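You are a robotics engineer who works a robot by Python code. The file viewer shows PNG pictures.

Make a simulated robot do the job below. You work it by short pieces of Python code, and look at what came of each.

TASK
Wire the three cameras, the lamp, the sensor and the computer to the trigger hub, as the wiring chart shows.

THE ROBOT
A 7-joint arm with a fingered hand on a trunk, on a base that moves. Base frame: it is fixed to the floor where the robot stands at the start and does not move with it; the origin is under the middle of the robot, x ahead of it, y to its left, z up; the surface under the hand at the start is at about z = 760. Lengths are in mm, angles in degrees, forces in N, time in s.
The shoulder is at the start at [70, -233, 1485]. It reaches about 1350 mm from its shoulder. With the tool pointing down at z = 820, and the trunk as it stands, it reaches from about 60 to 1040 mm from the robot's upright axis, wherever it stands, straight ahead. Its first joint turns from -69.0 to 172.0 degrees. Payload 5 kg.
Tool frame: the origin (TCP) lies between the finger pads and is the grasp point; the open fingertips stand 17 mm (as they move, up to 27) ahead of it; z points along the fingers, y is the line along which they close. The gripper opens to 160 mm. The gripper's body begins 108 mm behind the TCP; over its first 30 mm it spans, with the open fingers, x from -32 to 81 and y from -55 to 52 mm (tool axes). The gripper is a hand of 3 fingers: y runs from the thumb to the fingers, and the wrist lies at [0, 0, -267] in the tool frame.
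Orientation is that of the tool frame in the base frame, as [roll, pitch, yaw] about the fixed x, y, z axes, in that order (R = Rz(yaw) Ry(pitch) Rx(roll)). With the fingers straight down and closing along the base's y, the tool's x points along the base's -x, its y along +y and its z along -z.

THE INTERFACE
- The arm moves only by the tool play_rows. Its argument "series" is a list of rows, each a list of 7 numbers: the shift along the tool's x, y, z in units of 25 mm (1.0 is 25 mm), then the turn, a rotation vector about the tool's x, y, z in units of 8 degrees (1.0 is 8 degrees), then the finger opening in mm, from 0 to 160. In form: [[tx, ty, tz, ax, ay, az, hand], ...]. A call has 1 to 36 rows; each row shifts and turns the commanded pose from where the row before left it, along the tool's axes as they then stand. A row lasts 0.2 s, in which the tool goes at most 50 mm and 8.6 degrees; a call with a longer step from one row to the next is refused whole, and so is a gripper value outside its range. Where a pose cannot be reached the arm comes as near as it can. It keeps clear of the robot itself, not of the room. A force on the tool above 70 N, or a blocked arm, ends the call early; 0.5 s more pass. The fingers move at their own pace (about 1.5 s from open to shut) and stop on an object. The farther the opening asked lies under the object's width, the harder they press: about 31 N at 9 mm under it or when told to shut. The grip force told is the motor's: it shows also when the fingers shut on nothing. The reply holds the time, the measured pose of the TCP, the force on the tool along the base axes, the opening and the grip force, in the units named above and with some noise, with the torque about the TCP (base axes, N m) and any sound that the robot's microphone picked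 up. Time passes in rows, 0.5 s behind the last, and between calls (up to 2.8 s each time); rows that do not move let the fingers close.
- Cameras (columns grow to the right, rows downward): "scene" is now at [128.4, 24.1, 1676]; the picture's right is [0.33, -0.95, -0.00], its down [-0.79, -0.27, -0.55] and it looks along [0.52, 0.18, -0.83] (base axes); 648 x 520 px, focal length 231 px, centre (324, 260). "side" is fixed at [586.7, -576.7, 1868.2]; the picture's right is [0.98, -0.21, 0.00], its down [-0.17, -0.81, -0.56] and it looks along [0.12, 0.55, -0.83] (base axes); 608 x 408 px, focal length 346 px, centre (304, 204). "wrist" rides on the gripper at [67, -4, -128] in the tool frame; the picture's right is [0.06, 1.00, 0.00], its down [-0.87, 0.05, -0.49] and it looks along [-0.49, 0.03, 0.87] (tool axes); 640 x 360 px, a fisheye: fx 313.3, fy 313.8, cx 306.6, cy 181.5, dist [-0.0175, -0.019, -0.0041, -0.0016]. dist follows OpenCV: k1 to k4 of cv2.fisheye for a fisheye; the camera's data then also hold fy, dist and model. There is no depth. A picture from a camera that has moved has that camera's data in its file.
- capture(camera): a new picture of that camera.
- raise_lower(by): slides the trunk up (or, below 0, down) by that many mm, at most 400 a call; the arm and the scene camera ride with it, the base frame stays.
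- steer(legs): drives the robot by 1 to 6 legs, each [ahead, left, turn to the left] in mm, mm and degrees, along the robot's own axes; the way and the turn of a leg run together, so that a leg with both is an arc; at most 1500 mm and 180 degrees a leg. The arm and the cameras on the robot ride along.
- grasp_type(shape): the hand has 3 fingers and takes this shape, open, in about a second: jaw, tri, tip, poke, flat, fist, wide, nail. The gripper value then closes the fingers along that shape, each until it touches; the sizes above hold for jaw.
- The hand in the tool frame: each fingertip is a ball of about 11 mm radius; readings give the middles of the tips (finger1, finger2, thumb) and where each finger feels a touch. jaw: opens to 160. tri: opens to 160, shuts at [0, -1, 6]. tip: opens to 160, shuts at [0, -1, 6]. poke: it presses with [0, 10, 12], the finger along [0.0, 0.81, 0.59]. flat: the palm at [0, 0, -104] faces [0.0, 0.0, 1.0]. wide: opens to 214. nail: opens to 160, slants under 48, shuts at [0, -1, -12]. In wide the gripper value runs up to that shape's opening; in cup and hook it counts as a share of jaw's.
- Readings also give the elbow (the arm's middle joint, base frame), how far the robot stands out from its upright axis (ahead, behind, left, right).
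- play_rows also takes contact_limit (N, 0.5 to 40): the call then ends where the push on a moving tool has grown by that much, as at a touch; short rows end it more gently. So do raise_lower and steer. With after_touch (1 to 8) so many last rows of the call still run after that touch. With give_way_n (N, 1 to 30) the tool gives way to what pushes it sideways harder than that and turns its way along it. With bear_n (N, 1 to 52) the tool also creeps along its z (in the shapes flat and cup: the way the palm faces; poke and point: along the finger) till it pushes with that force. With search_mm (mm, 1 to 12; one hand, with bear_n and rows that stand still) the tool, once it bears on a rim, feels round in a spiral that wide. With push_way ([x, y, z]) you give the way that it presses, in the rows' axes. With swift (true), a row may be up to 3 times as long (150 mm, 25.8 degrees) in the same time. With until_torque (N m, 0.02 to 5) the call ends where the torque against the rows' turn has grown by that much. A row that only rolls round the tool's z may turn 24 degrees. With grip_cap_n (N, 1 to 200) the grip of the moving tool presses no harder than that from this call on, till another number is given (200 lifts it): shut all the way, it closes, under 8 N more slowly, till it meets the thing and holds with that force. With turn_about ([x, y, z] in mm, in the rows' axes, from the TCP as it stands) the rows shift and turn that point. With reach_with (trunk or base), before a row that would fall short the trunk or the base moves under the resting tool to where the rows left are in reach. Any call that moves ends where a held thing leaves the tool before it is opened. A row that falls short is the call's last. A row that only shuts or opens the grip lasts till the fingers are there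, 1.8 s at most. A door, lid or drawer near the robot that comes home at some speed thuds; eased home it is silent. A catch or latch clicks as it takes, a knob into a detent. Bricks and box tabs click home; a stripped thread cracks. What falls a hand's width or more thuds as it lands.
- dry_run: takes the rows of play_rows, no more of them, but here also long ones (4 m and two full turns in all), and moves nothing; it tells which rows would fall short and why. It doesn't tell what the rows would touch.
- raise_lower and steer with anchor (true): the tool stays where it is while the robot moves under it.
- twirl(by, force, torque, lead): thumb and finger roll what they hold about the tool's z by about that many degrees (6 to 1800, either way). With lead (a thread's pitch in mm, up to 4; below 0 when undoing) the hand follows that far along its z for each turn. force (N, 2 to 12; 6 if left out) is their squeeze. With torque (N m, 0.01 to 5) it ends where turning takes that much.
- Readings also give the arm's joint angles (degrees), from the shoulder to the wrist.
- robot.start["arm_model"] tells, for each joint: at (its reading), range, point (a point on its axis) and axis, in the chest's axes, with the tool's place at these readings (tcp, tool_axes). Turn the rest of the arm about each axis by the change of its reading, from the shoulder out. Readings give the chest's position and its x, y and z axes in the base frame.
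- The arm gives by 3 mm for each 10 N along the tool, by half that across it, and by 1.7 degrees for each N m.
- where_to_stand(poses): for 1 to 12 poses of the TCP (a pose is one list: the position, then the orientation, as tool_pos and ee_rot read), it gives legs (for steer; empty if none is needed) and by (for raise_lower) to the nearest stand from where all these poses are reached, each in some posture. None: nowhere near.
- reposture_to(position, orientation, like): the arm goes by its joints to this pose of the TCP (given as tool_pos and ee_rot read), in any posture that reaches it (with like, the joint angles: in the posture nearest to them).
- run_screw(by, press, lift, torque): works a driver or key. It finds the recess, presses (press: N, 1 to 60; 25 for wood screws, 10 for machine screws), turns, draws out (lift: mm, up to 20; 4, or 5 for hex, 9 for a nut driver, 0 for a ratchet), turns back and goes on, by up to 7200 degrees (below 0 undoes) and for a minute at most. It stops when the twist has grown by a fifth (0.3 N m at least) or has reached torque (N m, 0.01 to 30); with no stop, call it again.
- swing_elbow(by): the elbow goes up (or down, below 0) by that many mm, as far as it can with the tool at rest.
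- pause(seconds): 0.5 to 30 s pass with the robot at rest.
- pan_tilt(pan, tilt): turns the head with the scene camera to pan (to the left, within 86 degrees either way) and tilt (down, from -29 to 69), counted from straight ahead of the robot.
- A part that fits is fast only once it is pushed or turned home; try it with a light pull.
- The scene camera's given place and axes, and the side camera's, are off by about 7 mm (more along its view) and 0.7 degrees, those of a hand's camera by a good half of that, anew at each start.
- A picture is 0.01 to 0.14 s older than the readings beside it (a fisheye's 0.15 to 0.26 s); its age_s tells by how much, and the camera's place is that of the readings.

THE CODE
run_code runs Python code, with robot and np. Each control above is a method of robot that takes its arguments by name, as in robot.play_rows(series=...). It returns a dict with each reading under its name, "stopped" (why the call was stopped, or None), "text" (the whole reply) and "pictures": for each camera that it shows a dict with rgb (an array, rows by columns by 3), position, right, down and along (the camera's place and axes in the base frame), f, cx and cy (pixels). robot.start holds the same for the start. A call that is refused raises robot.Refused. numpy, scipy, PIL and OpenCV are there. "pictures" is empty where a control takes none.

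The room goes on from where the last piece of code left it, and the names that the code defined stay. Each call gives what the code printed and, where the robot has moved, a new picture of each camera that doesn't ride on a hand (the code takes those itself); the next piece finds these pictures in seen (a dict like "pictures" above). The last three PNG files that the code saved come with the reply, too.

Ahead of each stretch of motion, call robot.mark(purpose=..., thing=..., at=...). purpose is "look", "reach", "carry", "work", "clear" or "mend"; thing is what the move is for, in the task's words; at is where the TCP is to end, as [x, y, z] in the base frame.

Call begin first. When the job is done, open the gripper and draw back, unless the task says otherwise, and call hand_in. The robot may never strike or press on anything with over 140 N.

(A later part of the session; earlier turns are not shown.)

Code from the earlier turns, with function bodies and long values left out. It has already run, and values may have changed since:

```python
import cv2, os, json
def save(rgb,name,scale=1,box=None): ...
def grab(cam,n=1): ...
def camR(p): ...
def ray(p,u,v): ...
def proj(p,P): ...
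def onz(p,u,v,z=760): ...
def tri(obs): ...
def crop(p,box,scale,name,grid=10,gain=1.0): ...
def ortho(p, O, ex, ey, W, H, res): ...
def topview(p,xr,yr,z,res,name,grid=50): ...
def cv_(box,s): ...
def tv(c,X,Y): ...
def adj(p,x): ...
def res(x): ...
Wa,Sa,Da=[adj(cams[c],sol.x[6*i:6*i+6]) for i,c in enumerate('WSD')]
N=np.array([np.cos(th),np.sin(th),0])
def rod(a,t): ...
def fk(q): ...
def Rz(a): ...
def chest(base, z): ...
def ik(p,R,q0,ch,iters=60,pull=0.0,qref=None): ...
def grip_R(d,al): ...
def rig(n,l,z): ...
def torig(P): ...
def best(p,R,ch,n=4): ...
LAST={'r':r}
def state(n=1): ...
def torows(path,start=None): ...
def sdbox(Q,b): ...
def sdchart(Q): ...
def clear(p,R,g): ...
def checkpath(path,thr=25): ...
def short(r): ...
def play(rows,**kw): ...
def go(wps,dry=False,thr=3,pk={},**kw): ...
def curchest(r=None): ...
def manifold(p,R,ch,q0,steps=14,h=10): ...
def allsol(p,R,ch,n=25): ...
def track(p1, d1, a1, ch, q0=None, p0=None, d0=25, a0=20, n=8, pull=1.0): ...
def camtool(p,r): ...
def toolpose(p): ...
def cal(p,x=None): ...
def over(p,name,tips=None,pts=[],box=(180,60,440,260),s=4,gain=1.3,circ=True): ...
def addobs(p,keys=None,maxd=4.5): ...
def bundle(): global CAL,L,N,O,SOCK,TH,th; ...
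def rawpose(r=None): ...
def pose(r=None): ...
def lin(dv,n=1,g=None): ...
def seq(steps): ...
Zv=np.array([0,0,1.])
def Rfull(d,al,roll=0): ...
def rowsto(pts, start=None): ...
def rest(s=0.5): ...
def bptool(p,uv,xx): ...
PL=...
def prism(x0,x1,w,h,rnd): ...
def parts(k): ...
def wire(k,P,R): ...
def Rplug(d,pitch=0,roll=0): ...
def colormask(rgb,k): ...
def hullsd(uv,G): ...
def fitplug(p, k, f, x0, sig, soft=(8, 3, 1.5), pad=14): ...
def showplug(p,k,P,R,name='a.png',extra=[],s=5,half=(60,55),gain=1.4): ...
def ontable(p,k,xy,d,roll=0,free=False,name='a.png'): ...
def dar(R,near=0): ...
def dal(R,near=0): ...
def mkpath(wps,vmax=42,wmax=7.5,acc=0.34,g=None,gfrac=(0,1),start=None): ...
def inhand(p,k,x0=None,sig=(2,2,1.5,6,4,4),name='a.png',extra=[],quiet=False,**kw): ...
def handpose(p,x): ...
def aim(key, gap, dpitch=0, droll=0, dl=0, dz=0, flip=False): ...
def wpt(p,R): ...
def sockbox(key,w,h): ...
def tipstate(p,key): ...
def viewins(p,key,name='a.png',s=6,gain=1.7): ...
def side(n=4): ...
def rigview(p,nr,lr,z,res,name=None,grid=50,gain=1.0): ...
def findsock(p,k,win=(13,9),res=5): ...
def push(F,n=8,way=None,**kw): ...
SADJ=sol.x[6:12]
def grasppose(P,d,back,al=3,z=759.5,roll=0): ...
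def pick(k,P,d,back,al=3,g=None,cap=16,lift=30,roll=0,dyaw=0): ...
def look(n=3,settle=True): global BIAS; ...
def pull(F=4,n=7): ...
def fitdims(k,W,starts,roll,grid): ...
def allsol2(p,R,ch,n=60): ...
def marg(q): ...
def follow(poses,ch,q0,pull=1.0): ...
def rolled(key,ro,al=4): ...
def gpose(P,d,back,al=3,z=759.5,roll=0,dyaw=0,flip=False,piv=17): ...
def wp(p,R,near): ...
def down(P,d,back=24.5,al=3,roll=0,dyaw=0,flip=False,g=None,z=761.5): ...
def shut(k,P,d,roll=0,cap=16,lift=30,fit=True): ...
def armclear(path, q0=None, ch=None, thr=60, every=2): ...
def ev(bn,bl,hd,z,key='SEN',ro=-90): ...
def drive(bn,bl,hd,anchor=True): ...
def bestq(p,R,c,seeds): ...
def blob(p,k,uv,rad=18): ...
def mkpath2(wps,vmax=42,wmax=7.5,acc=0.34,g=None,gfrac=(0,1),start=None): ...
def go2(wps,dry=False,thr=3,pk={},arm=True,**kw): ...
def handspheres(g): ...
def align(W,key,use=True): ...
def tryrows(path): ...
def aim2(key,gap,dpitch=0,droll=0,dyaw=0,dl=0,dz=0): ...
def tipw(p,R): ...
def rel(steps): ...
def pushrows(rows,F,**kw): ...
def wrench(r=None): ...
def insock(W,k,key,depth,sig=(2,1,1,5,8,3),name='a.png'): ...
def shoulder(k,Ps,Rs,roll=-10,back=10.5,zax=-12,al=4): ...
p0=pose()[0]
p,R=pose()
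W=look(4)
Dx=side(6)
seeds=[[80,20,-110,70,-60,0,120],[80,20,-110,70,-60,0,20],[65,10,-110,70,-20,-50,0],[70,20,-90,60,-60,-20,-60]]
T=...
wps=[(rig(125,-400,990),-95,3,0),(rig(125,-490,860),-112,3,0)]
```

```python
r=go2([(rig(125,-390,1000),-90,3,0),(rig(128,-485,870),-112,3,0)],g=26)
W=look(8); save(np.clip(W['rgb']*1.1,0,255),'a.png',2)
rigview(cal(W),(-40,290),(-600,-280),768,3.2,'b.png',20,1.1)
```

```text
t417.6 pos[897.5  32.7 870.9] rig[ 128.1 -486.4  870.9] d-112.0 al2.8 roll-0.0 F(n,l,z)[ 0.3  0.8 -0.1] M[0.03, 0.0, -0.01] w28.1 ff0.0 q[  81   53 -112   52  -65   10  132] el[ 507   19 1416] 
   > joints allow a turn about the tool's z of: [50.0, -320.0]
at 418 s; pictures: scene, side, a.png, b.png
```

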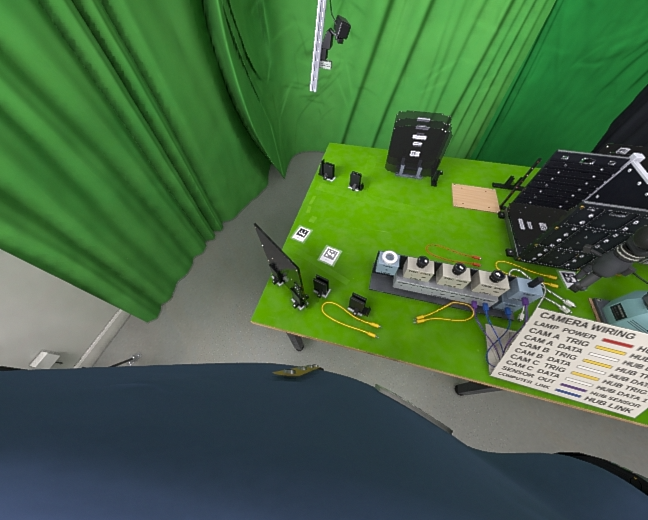

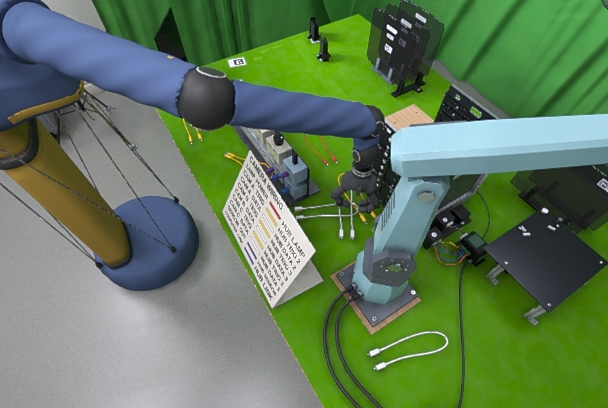

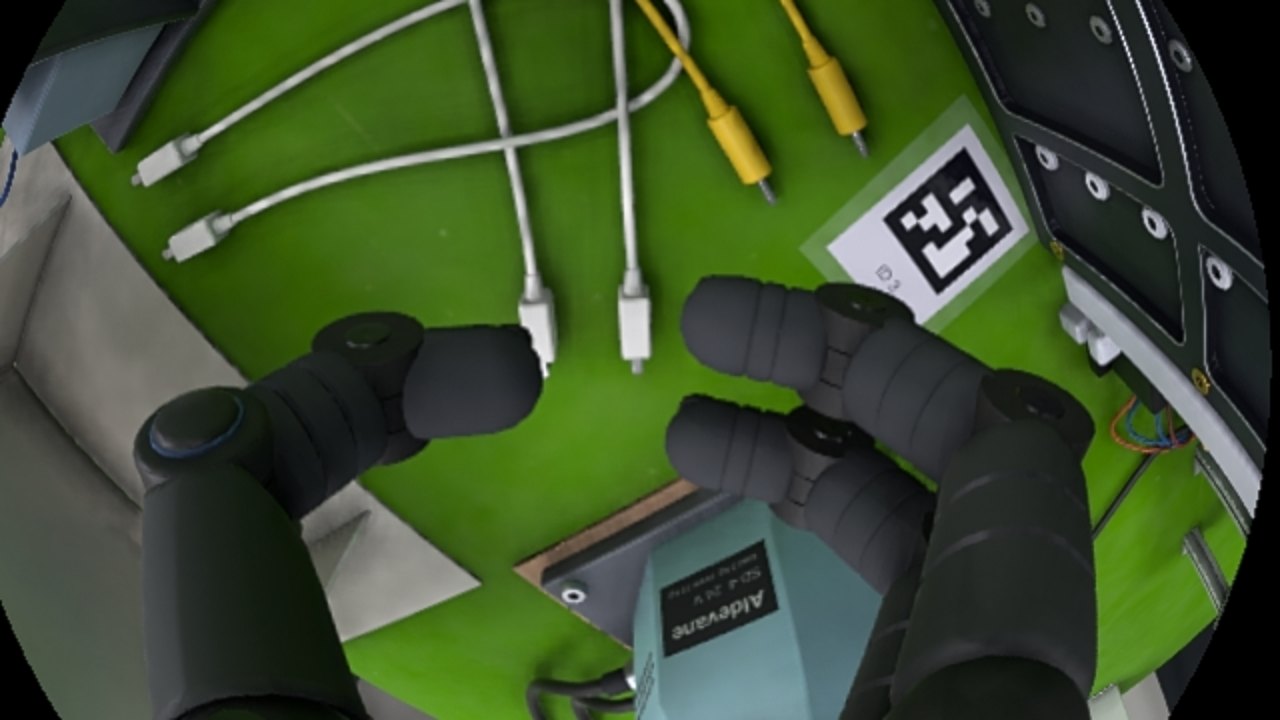

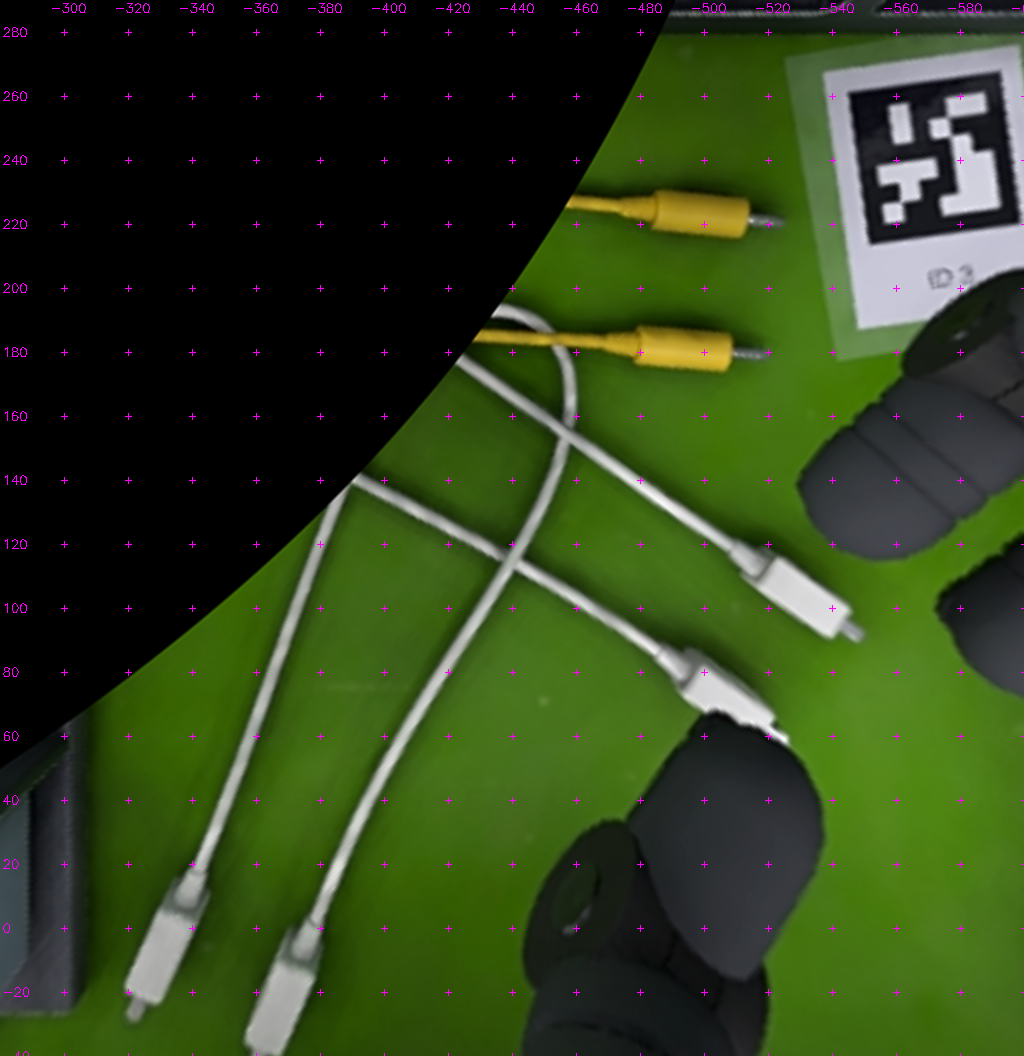

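```python
crop(W,(215,0,365,95),8,'a.png',0,1.3)
Dx=side(20); crop(Da,(325,165,385,245),12,'b.png',0,1.1)
PL['white']=dict(w=18,h=10,L=28,tw=12,th=4.5,tl=12,rl=10,rr=3.3,round=False)
c1=rig(103,-528,0)[:2]
o=fitdims('white',W,[(c1,-104)],90,[dict(w=w,h=h,L=L_) for w in(16,18,20) for h in(9,10,11) for L_ in(26,28,30)]); print(o[:6]); PL['white'].update(o[0][1])
P,d=ontable(W,'white',c1,-104,roll=90,name='c.png')
```

```text
[(np.float64(0.204), {'w': 16, 'h': 11, 'L': 26}), (np.float64(0.205), {'w': 18, 'h': 11, 'L': 26}), (np.float64(0.212), {'w': 20, 'h': 11, 'L': 26}), (np.float64(0.216), {'w': 16, 'h': 11, 'L': 28}), (np.float64(0.222), {'w': 18, 'h': 11, 'L': 28}), (np.float64(0.234), {'w': 20, 'h': 11, 'L': 28})]
white mid [ 889.9  -15.6 -103.6] front [886.8 -28.2 767. ] rms 0.204
at 418 s; pictures: a.png, b.png, c.png
```

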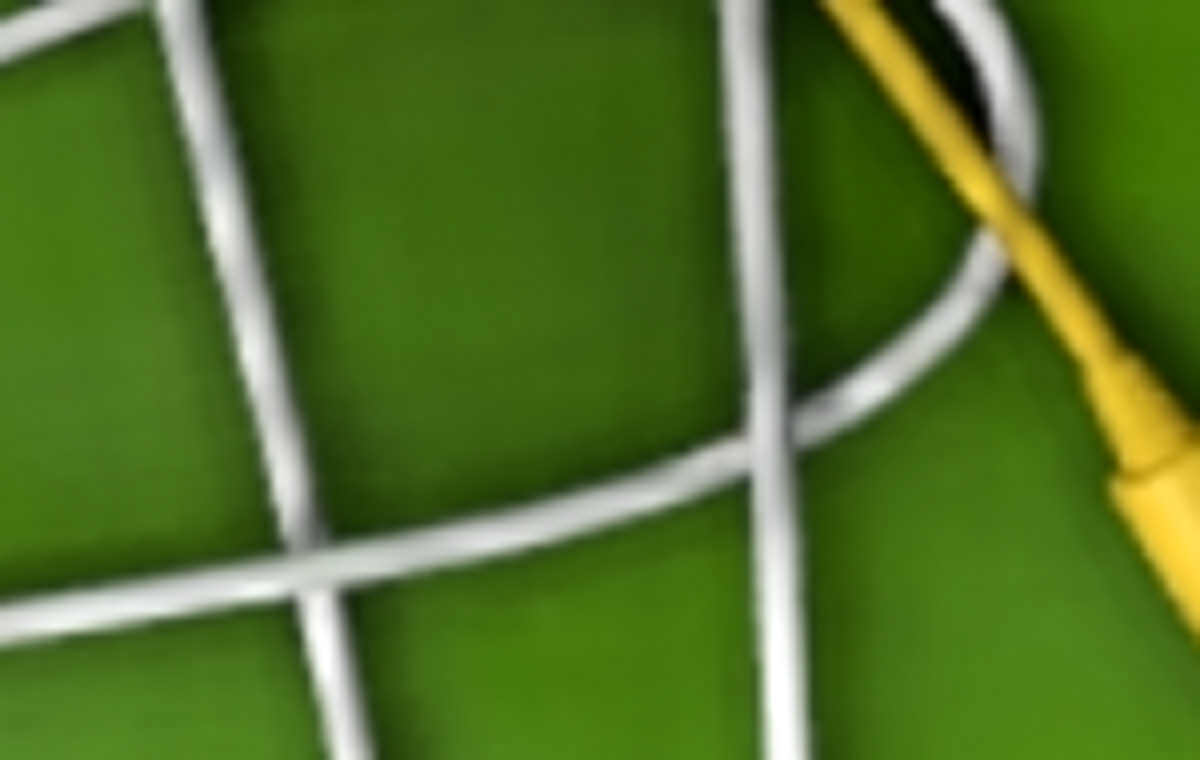

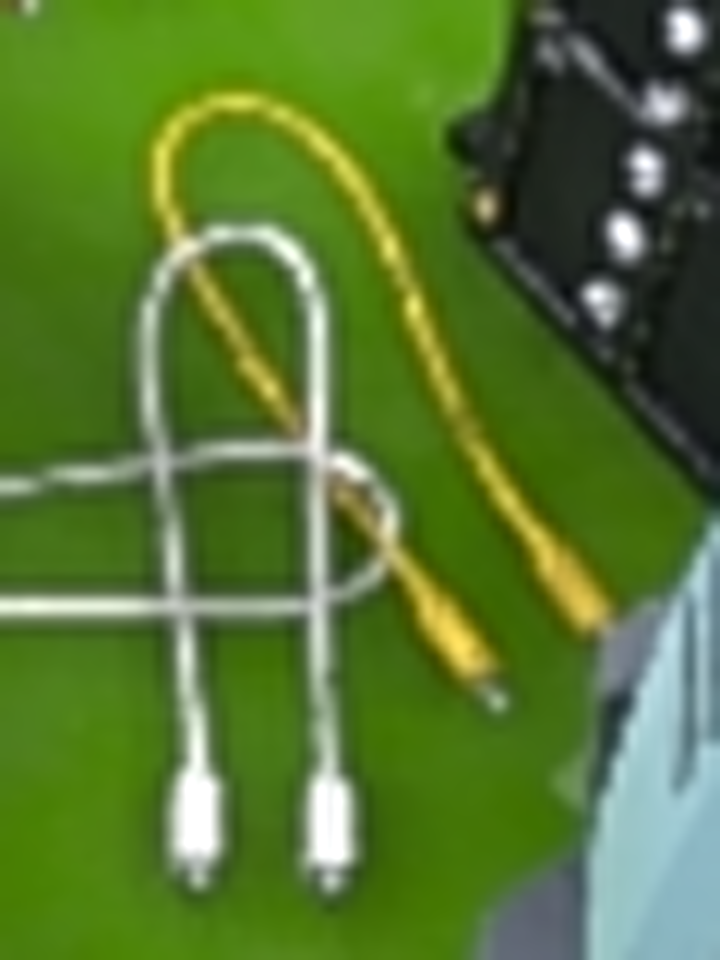

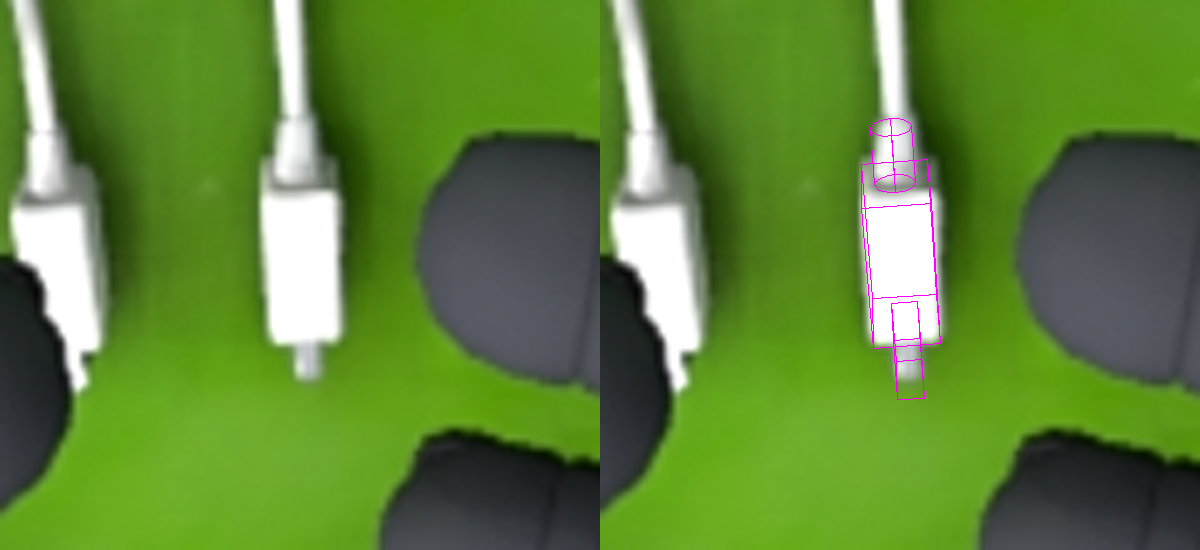

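```python
PL['white'].update(w=17,h=11,L=27,tl=11)
pg,Rg=gpose(P,d,24.5,3,788,-5,-22)
r=go2([(pg,Rg)],g=24)
W=look(6)
_cm=colormask
def colormask(rgb,k):
    m,v=_cm(rgb,k)
    if k=='white':
        r,g,b=[rgb[...,i].astype(float) for i in range(3)]
        m=np.clip(0.5+(b/(g+4)-0.66)/0.5,0,1)*np.clip(0.5+((r+g+b)/3-85)/30,0,1)
    return m,v
o=fitdims('white',W,[((P-Rplug(d)[:,0]*13.5)[:2],d)],90,[dict(w=w,h=h,L=L_) for w in(15,16.5,18) for h in(10,11,12) for L_ in(26,27,28.5)]); print(o[:6]); PL['white'].update(o[0][1])
P,d=ontable(W,'white',(P-Rplug(d)[:,0]*13.5)[:2],d,roll=90,name=None); showplug(W,'white',P,Rplug(d,0,90),'a.png',gain=1.0); save(W['rgb'],'b.png',2)
```

```text
near: {'cyanbase': (12, 4)}
t419.6 pos[897.3  -8.2 786.3] rig[ 113.9 -524.7  786.3] d-125.5 al3.5 roll-5.5 F(n,l,z)[-0.2  0.9  0.5] M[-0.01, -0.04, 0.0] w23.2 ff0.0 q[  70   37 -123   15  -64   37  132] el[ 544  150 1308] 
   > joints allow a turn about the tool's z of: [40.0, -330.0]
[(np.float64(0.222), {'w': 15, 'h': 10, 'L': 28.5}), (np.float64(0.225), {'w': 15, 'h': 10, 'L': 27}), (np.float64(0.228), {'w': 15, 'h': 10, 'L': 26}), (np.float64(0.242), {'w': 16.5, 'h': 10, 'L': 27}), (np.float64(0.244), {'w': 16.5, 'h': 10, 'L': 26}), (np.float64(0.244), {'w': 16.5, 'h': 10, 'L': 28.5})]
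white mid [ 887.5  -17.  -107.8] front [883.2 -30.6 766.5] rms 0.226
at 420 s; pictures: scene, side, a.png, b.png
```

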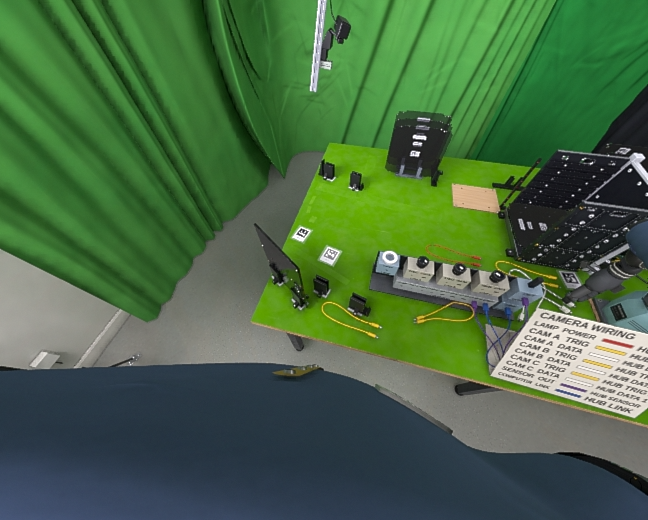

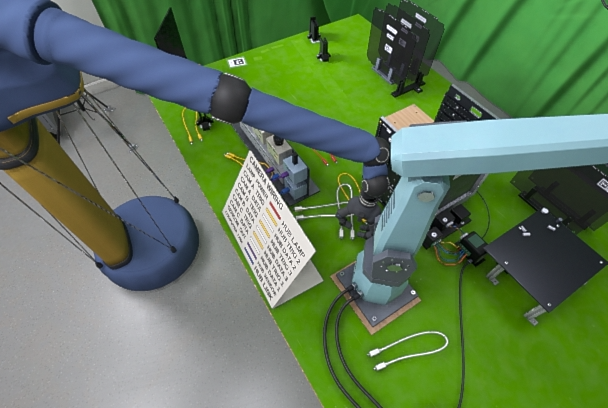

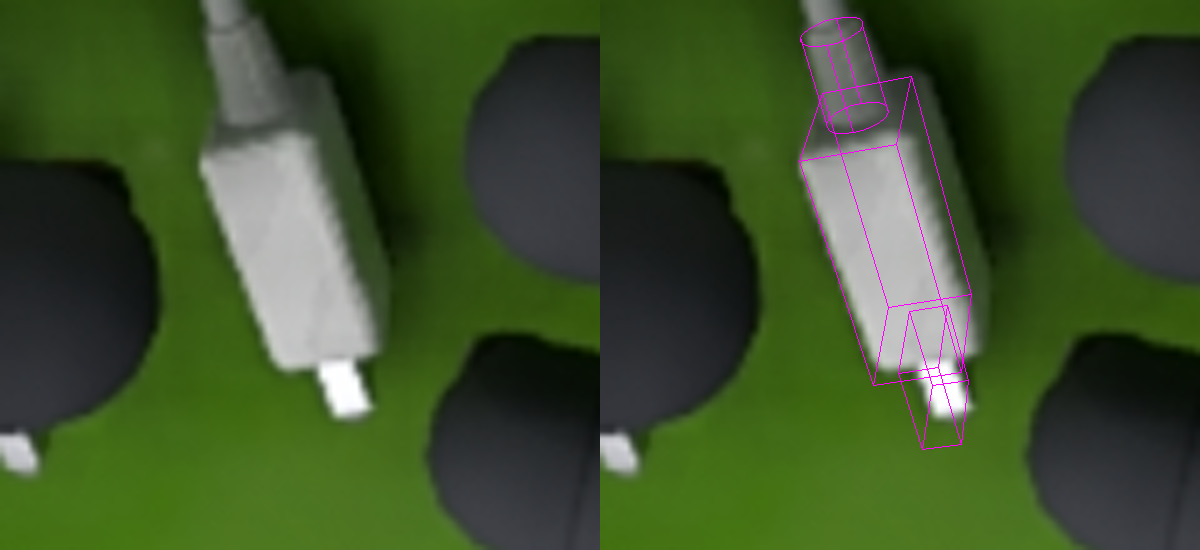

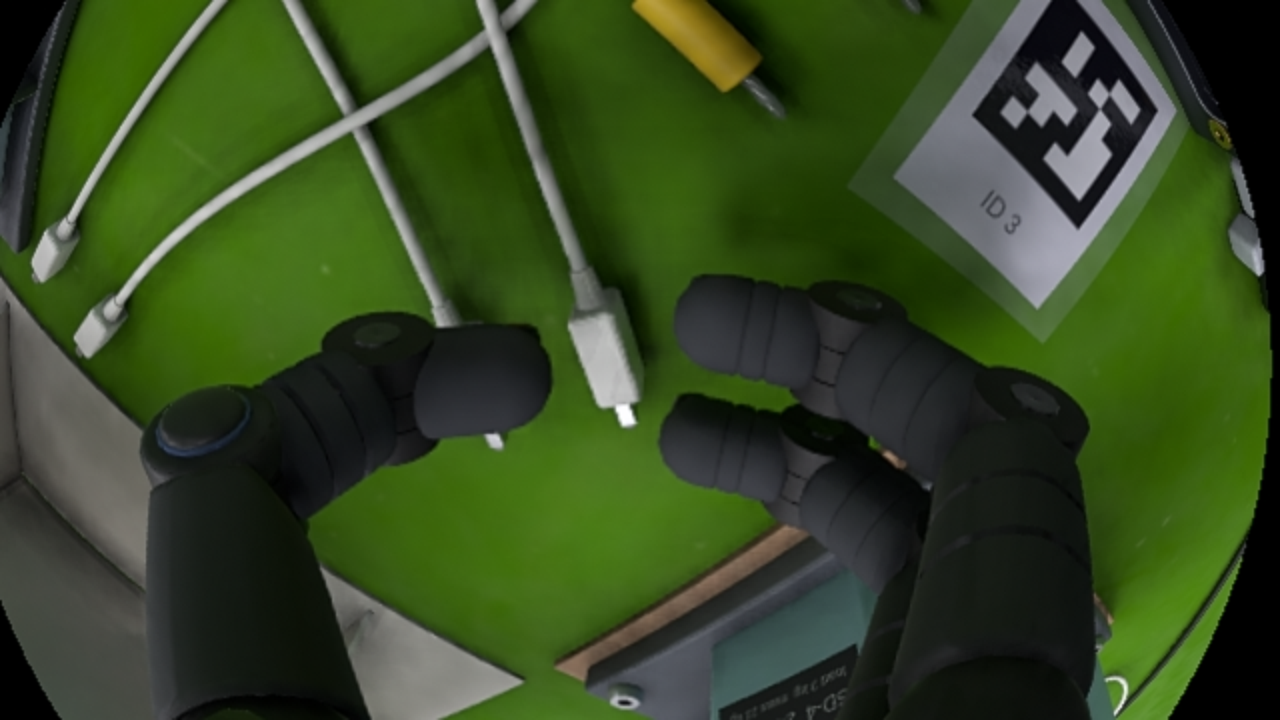

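```python
import inspect
S=side(4); C=adj(grab('scene',4),SADJ)
save(S['rgb'],'a.png',2); save(C['rgb'],'b.png',2)
W=look(4,settle=False); save(np.clip(W['rgb']*1.3,0,255),'c.png',2)
print(LAST['r']['text'])
```

```text
time_s: 420.1
tool_pos: [898.0, -6.8, 786.4]
ee_rot: [-174.6, 3.6, 54.7]
wrist_force: [1.0, 0.6, 0.8]
mean force: [0.28, -0.03, 0.23]
moment: [0.04, -0.03, 0.02]
width: 23.2
finger_force: 0.1
shape: nail
fingertips: [[15.0, 23.4, -11.7], [-15.6, 22.1, -11.3], [0.1, -24.1, -13.1]]
joint angles: [69.6, 36.6, -122.9, 15.3, -63.8, 36.7, 132.0]
elbow: [544.5, 150.4, 1307.8]
trunk travel left (down, up): [-878.0, 62.0]
robot x, y, heading: [-89.5, 534.1, 16.1]
stands out: [902.0, 280.0, 280.0, 878.0]
chest position: [-80.5, 522.6, 1487.4]
chest axes: [[0.9603, 0.2791, -0.005], [-0.2791, 0.9603, 0.0056], [0.0064, -0.004, 1.0]]
head pan, tilt: [19.0, 56.4]
at 420 s; pictures: a.png, b.png, c.png
```

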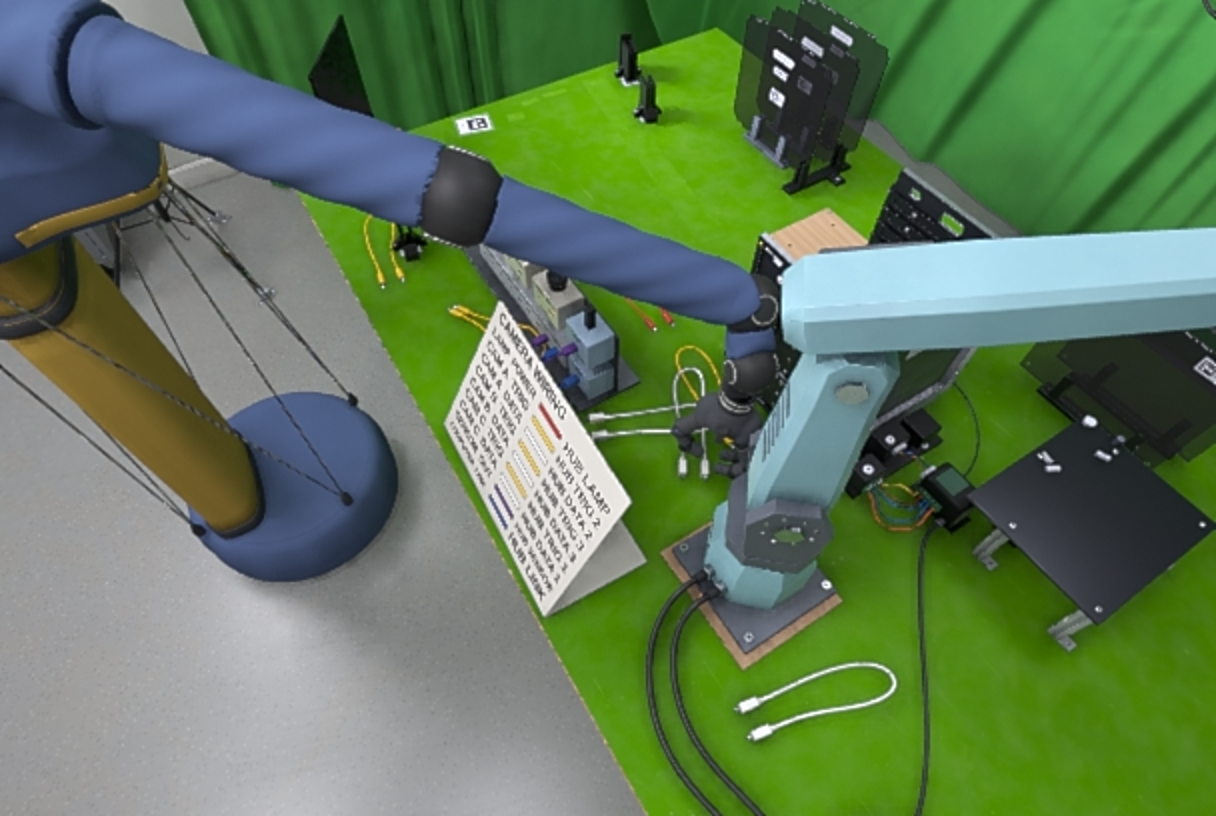

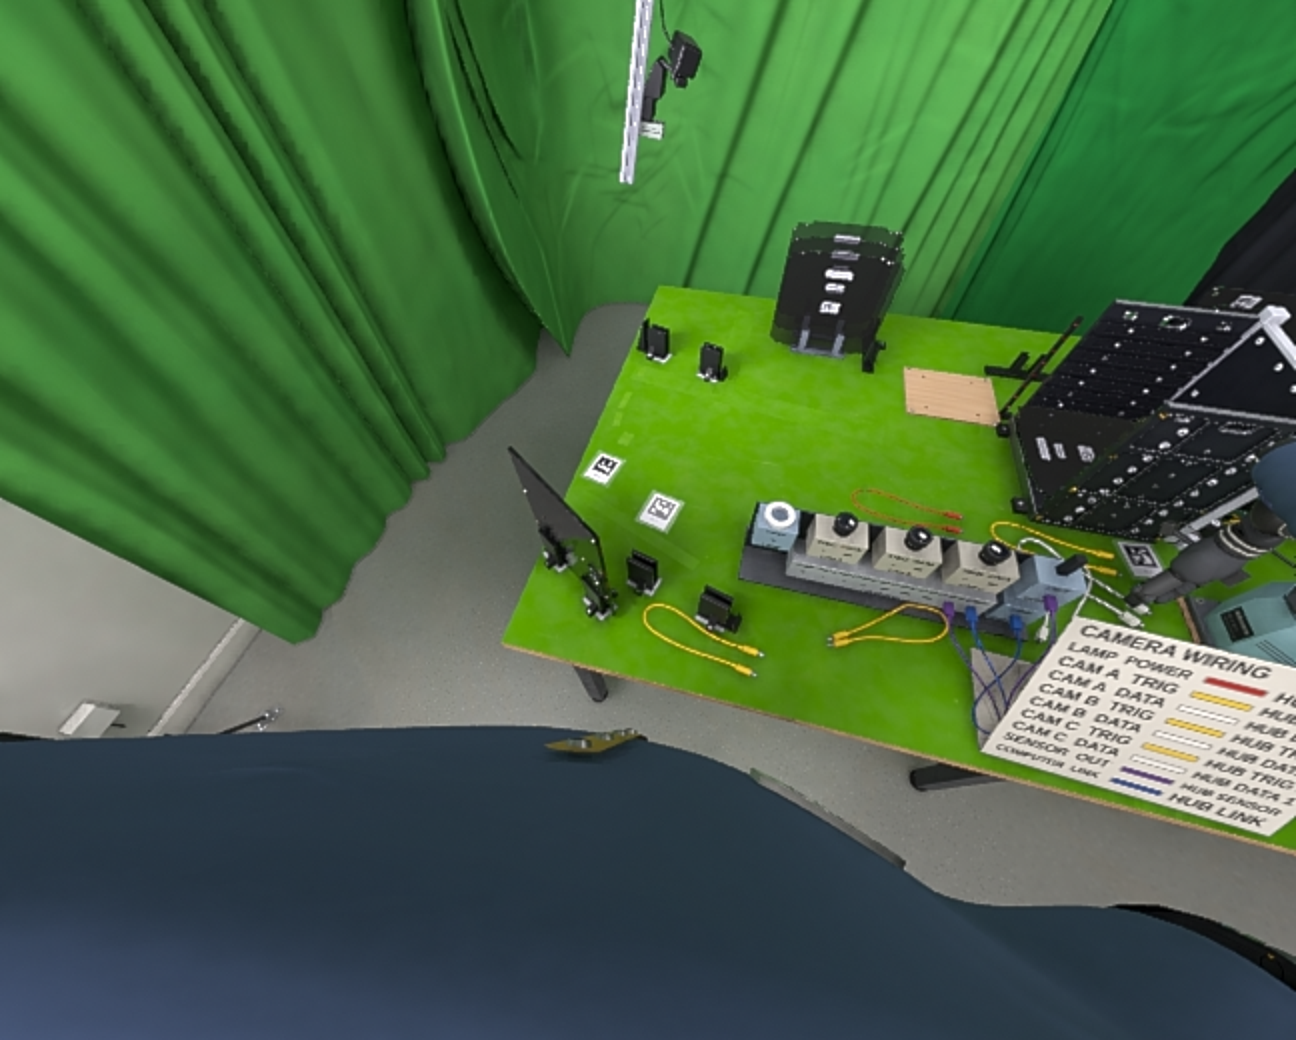

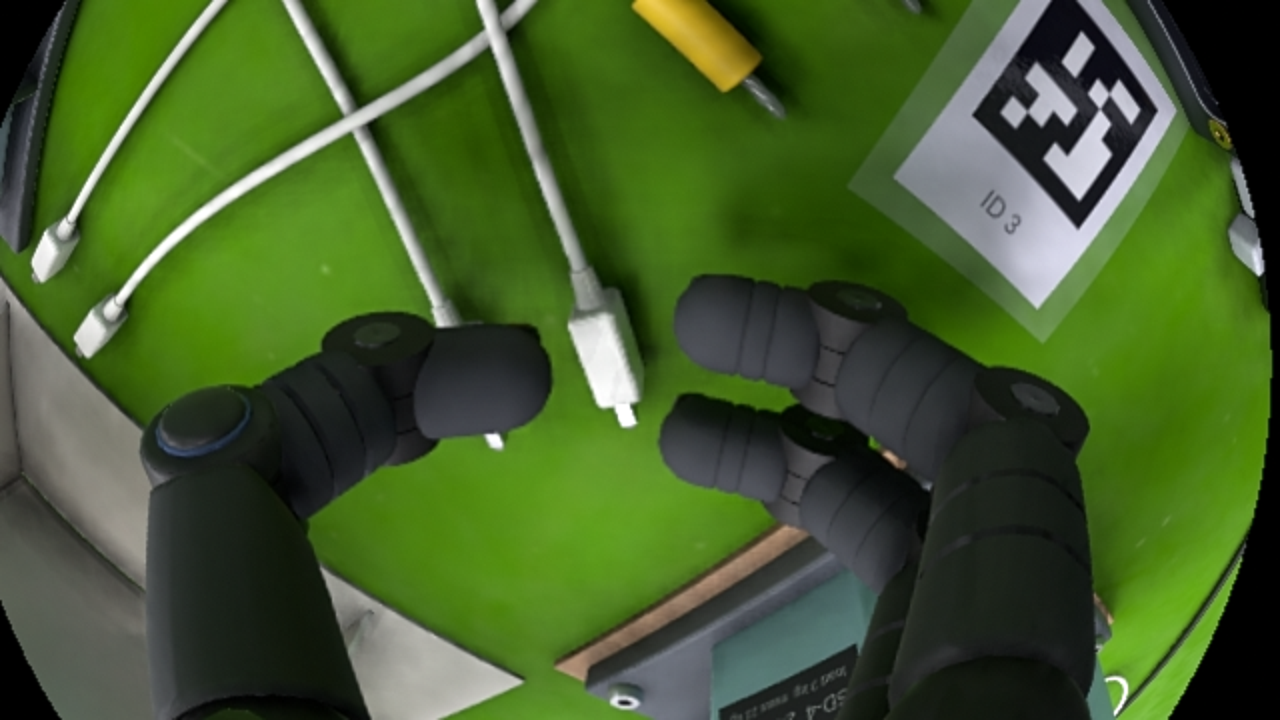

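```python
crop(W,(265,115,345,225),9,'a.png',grid=10,gain=1.2)
rgb=W['rgb']
for v in (160,170,180):
    print(v,[ (u,tuple(rgb[v,u].round().astype(int))) for u in range(284,326,2)])
```

```text
160 [(284, (np.int64(92), np.int64(107), np.int64(76))), (286, (np.int64(104), np.int64(109), np.int64(98))), (288, (np.int64(124), np.int64(128), np.int64(120))), (290, (np.int64(132), np.int64(137), np.int64(130))), (292, (np.int64(138), np.int64(142), np.int64(137))), (294, (np.int64(146), np.int64(149), np.int64(145))), (296, (np.int64(157), np.int64(160), np.int64(156))), (298, (np.int64(161), np.int64(164), np.int64(160))), (300, (np.int64(172), np.int64(175), np.int64(172))), (302, (np.int64(175), np.int64(178), np.int64(175))), (304, (np.int64(154), np.int64(158), np.int64(152))), (306, (np.int64(114), np.int64(121), np.int64(111))), (308, (np.int64(63), np.int64(75), np.int64(56))), (310, (np.int64(55), np.int64(70), np.int64(45))), (312, (np.int64(52), np.int64(68), np.int64(42))), (314, (np.int64(34), np.int64(46), np.int64(26))), (316, (np.int64(6), np.int64(18), np.int64(0))), (318, (np.int64(12), np.int64(25), np.int64(1))), (320, (np.int64(16), np.int64(30), np.int64(2))), (322, (np.int64(21), np.int64(38), np.int64(3))), (324, (np.int64(29), np.int64(50), np.int64(6)))]
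170 [(284, (np.int64(55), np.int64(84), np.int64(22))), (286, (np.int64(102), np.int64(117), np.int64(88))), (288, (np.int64(173), np.int64(176), np.int64(172))), (290, (np.int64(175), np.int64(176), np.int64(175))), (292, (np.int64(175), np.int64(176), np.int64(175))), (294, (np.int64(177), np.int64(178), np.int64(177))), (296, (np.int64(178), np.int64(178), np.int64(178))), (298, (np.int64(178), np.int64(178), np.int64(178))), (300, (np.int64(186), np.int64(186), np.int64(186))), (302, (np.int64(184), np.int64(186), np.int64(184))), (304, (np.int64(190), np.int64(192), np.int64(190))), (306, (np.int64(183), np.int64(184), np.int64(183))), (308, (np.int64(146), np.int64(148), np.int64(144))), (310, (np.int64(102), np.int64(111), np.int64(97))), (312, (np.int64(55), np.int64(72), np.int64(44))), (314, (np.int64(47), np.int64(68), np.int64(32))), (316, (np.int64(45), np.int64(64), np.int64(32))), (318, (np.int64(16), np.int64(30), np.int64(5))), (320, (np.int64(12), np.int64(24), np.int64(2))), (322, (np.int64(17), np.int64(31), np.int64(4))), (324, (np.int64(22), np.int64(38), np.int64(6)))]
180 [(284, (np.int64(53), np.int64(84), np.int64(18))), (286, (np.int64(51), np.int64(81), np.int64(18))), (288, (np.int64(51), np.int64(76), np.int64(26))), (290, (np.int64(132), np.int64(143), np.int64(123))), (292, (np.int64(180), np.int64(182), np.int64(178))), (294, (np.int64(177), np.int64(177), np.int64(176))), (296, (np.int64(182), np.int64(184), np.int64(182))), (298, (np.int64(184), np.int64(185), np.int64(184))), (300, (np.int64(184), np.int64(185), np.int64(184))), (302, (np.int64(184), np.int64(185), np.int64(184))), (304, (np.int64(184), np.int64(186), np.int64(185))), (306, (np.int64(182), np.int64(183), np.int64(182))), (308, (np.int64(183), np.int64(184), np.int64(182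))), (310, (np.int64(182), np.int64(183), np.int64(181))), (312, (np.int64(144), np.int64(148), np.int64(142))), (314, (np.int64(62), np.int64(75), np.int64(54))), (316, (np.int64(51), np.int64(72), np.int64(35))), (318, (np.int64(50), np.int64(72), np.int64(33))), (320, (np.int64(38), np.int64(56), np.int64(25))), (322, (np.int64(22), np.int64(37), np.int64(10))), (324, (np.int64(27), np.int64(43), np.int64(12)))]
at 420 s; pictures: a.png
```

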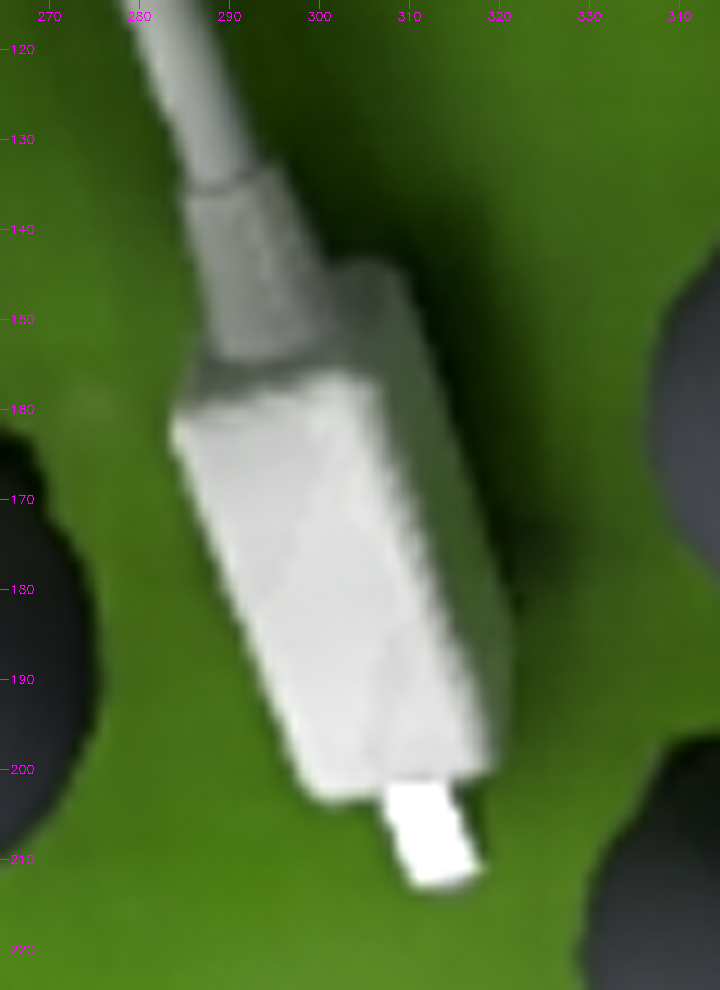

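```python
def colormask(rgb,k):
    m,v=_cm(rgb,k)
    if k=='white':
        r,g,b=[rgb[...,i].astype(float) for i in range(3)]
        m=np.clip(0.5+(b-0.33*g-4)/np.maximum(0.28*g,14),0,1)
        mx=rgb.max(2); mn=rgb.min(2)
        fing=(mx<100)&((b>g-2)|((mx<42)&(b>0.6*g)))
        fing=cv2.morphologyEx(fing.astype(np.uint8),cv2.MORPH_OPEN,np.ones((5,5)))
        v=1-cv2.dilate(fing,np.ones((7,7))).astype(float)
    return m,v
m,v=colormask(W['rgb'],'white'); save(np.dstack([m*255,m*255*v,255*(1-v)]),'b.png',2)
grid=[dict(w=w,h=h,L=Ln) for w in(15,16,17,18) for h in(9.5,10.5,11.5) for Ln in(25,27,29)]
o=fitdims('white',W,[((888.5,-16),-104)],90,grid); print(o[:6])
PL['white'].update(o[0][1]); P,d=ontable(W,'white',(888.5,-16),-104,roll=90)
```

```text
[(np.float64(0.116), {'w': 18, 'h': 11.5, 'L': 27}), (np.float64(0.133), {'w': 18, 'h': 11.5, 'L': 29}), (np.float64(0.136), {'w': 17, 'h': 11.5, 'L': 29}), (np.float64(0.137), {'w': 17, 'h': 11.5, 'L': 27}), (np.float64(0.148), {'w': 18, 'h': 11.5, 'L': 25}), (np.float64(0.155), {'w': 16, 'h': 11.5, 'L': 29})]
white mid [ 889.7  -15.3 -105. ] front [886.2 -28.4 768. ] rms 0.116
at 420 s; pictures: b.png, a.png
```

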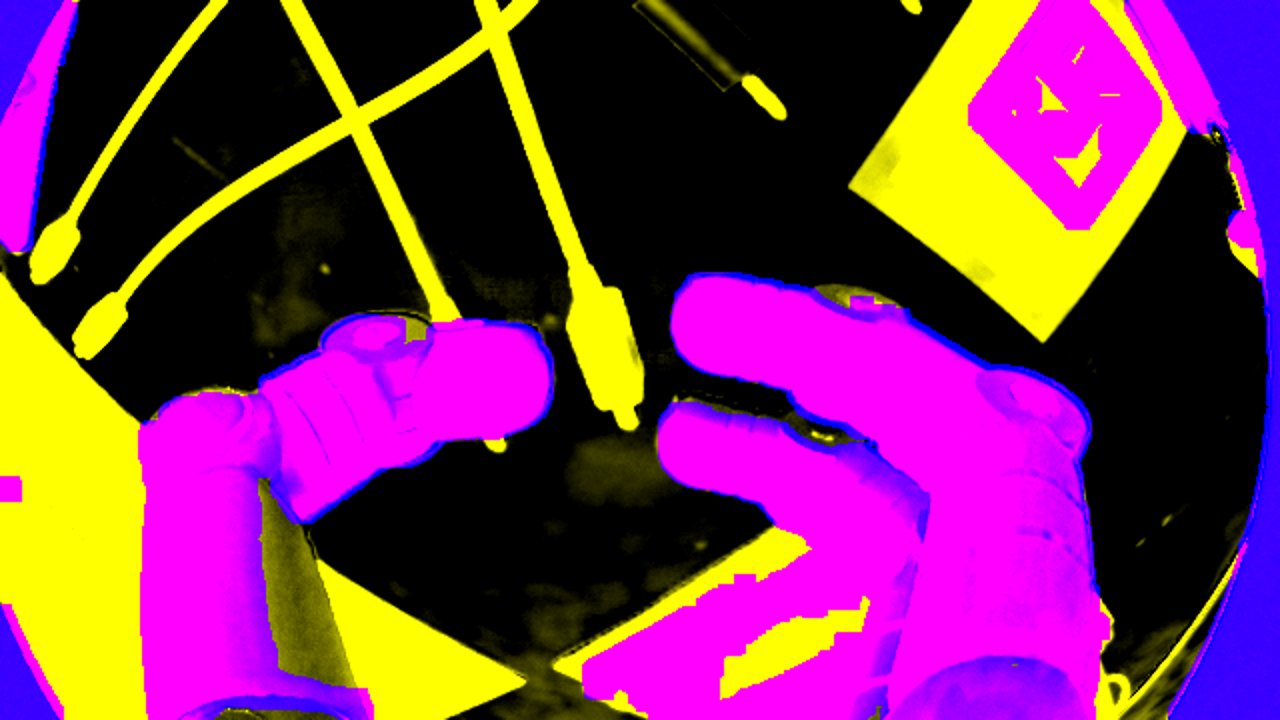

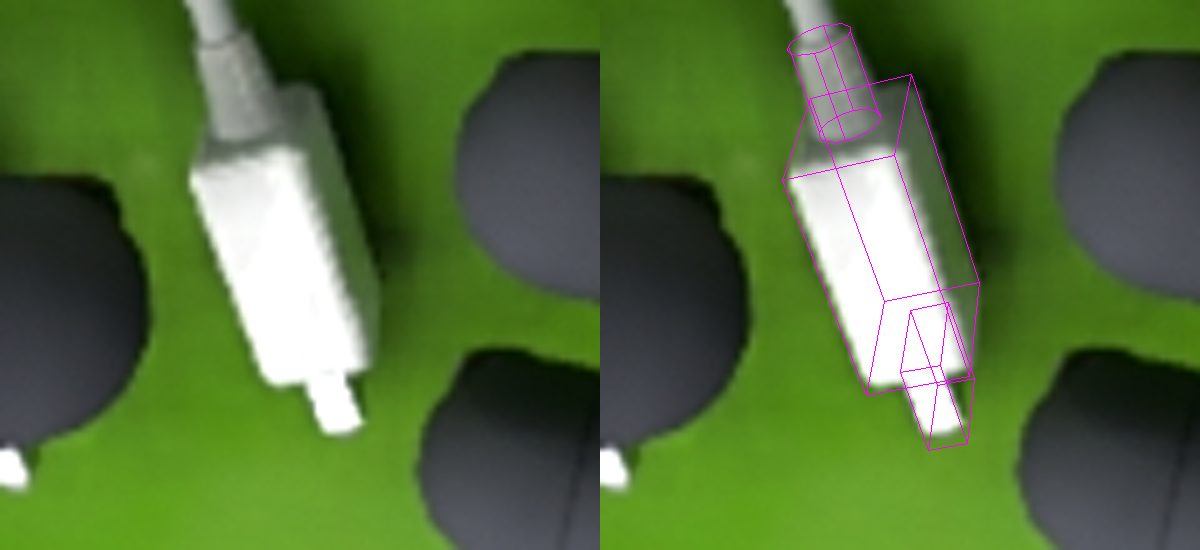

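```python
from scipy import ndimage as ndi
def colormask(rgb,k):
    m,v=_cm(rgb,k)
    if k=='white':
        r,g,b=[rgb[...,i].astype(float) for i in range(3)]
        m=np.clip(0.5+(b-0.33*g-4)/np.maximum(0.28*g,14),0,1)
        mx=rgb.max(2); mn=rgb.min(2)
        fing=(mx<100)&((b>g-2)|((mx<42)&(b>0.6*g)))
        fing=cv2.morphologyEx(fing.astype(np.uint8),cv2.MORPH_OPEN,np.ones((5,5)))
        v=1-cv2.dilate(fing,np.ones((7,7))).astype(float)
        inner=cv2.erode((m>0.5).astype(np.uint8),cv2.getStructuringElement(cv2.MORPH_ELLIPSE,(7,7)))>0
        dist,(iy,ix)=ndi.distance_transform_edt(~inner,return_indices=True); s=b-0.22*g
        a=np.clip(s/np.maximum(s[iy,ix],8),0,1); m=np.where(inner,m,np.minimum(m,a))
    return m,v
grid=[dict(w=w,h=h,L=Ln) for w in(15,16,17,18) for h in(10,10.5,11) for Ln in(25,26,27,28)]
o=fitdims('white',W,[((889.5,-15.5),-105)],90,grid); print(o[:6])
PL['white'].update(o[0][1]); PL['white']['tl']=10; P,d=ontable(W,'white',(889.5,-15.5),-105,roll=90)
pg,Rg=gpose(P,d,24.5,3,763.5,-5,-21); print(pg,torig(pg),pose()[0])
print(robot.dry_run(series=rowsto([(pg,Rg,24,4)]))['text'][:400])
```

```text
[(np.float64(0.085), {'w': 18, 'h': 11, 'L': 26}), (np.float64(0.087), {'w': 17, 'h': 11, 'L': 26}), (np.float64(0.088), {'w': 17, 'h': 11, 'L': 27}), (np.float64(0.091), {'w': 18, 'h': 11, 'L': 25}), (np.float64(0.097), {'w': 18, 'h': 11, 'L': 27}), (np.float64(0.102), {'w': 16, 'h': 11, 'L': 27})]
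white mid [ 890.   -15.2 -104.8] front [886.6 -27.8 768. ] rms 0.085
[895.57000147  -5.80217169 763.5       ] [ 113.10714333 -521.84690715  763.5       ] [897.6176644   -7.96960698 787.19026326]
every row is in reach
fingertips at the last pose, as now bent (base frame): [[921.0, -5.0, 773.0], [903.0, -29.0, 774.0], [874.0, 11.0, 779.0]]
at 420 s; pictures: scene, side, a.png
```

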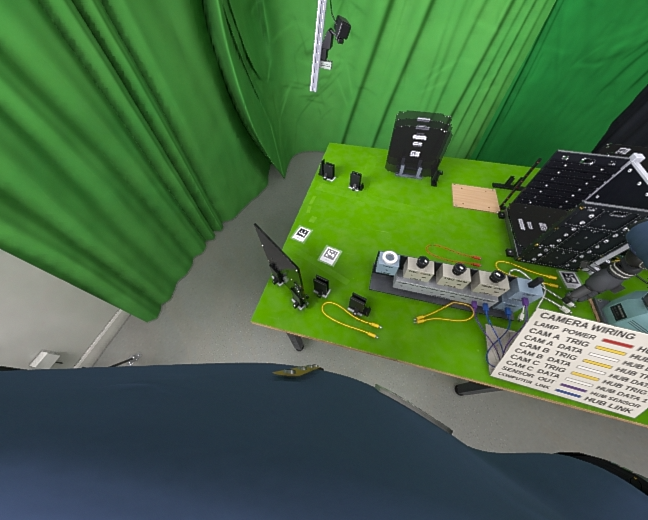

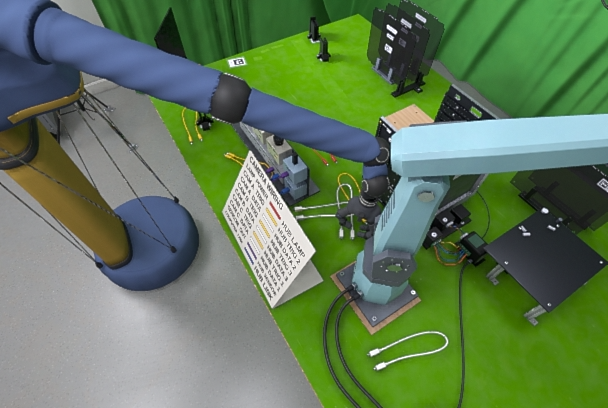

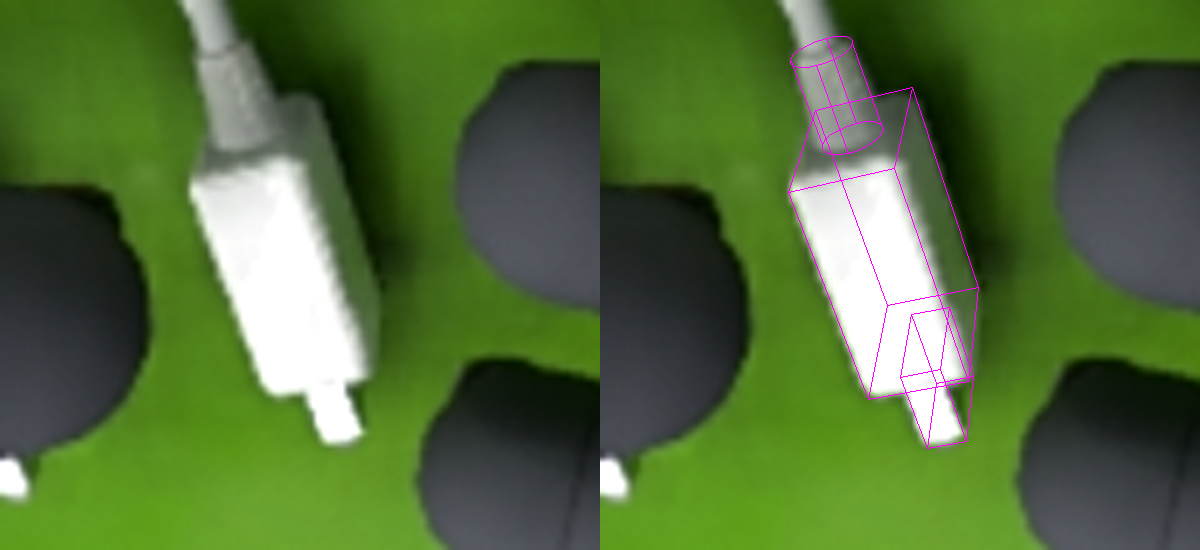

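```python
PL['white'].update(w=17,h=11,L=26.3,tl=10)
P,d=ontable(W,'white',(889.5,-15.5),-105,roll=90,name=None)
q=cal(W); nb=[onz(q,219,151,769),onz(q,249,223,773.5)]
pg,Rg=gpose(P,d,24.5,3,763.5,-5,-21)
print('neighbour relief start, tip end in tool',[(Rg.T@(x-pg)).round(1) for x in nb])
robot.mark(purpose='reach',thing='white cable (camera B data)',at=[float(v) for v in pg])
r=play(rowsto([(pg+Zv*9,Rg,22,2),(pg,Rg,22,2)]),contact_limit=4)
W=look(2); P,d=ontable(W,'white',(P-Rplug(d)[:,0]*13)[:2],d,roll=90); t,R=W['tool']; print((R.T@(P-t)).round(1),t.round(1)); wrench()
```

```text
white mid [ 889.7  -15.5 -104.9] front [886.3 -28.2 767.5] rms 0.085
neighbour relief start, tip end in tool [array([ -1.6, -45.4,  -1.5]), array([-45.8, -29.6,  -5.1])]
t421.7 pos[893.8  -5.9 763.1] rig[ 111.4 -521.3  763.1] d-125.7 al2.7 roll-5.0 F(n,l,z)[ 0.2  0.6 -0.3] M[0.0, -0.03, 0.02] w22.0 ff0.0 q[  68   37 -123   17  -60   37  135] el[ 540  140 1295] 
   > joints allow a turn about the tool's z of: [30.0, -330.0]
white mid [ 888.7  -14.1 -104.5] front [885.4 -26.8 767.5] rms 0.08
[-21.8   5.8  -4.3] [893.   -5.7 762.7]
F nlz [-0.   0.1 -0.3] M nlz [0.03 0.02 0.04]
at 422 s; pictures: scene, side, a.png
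```

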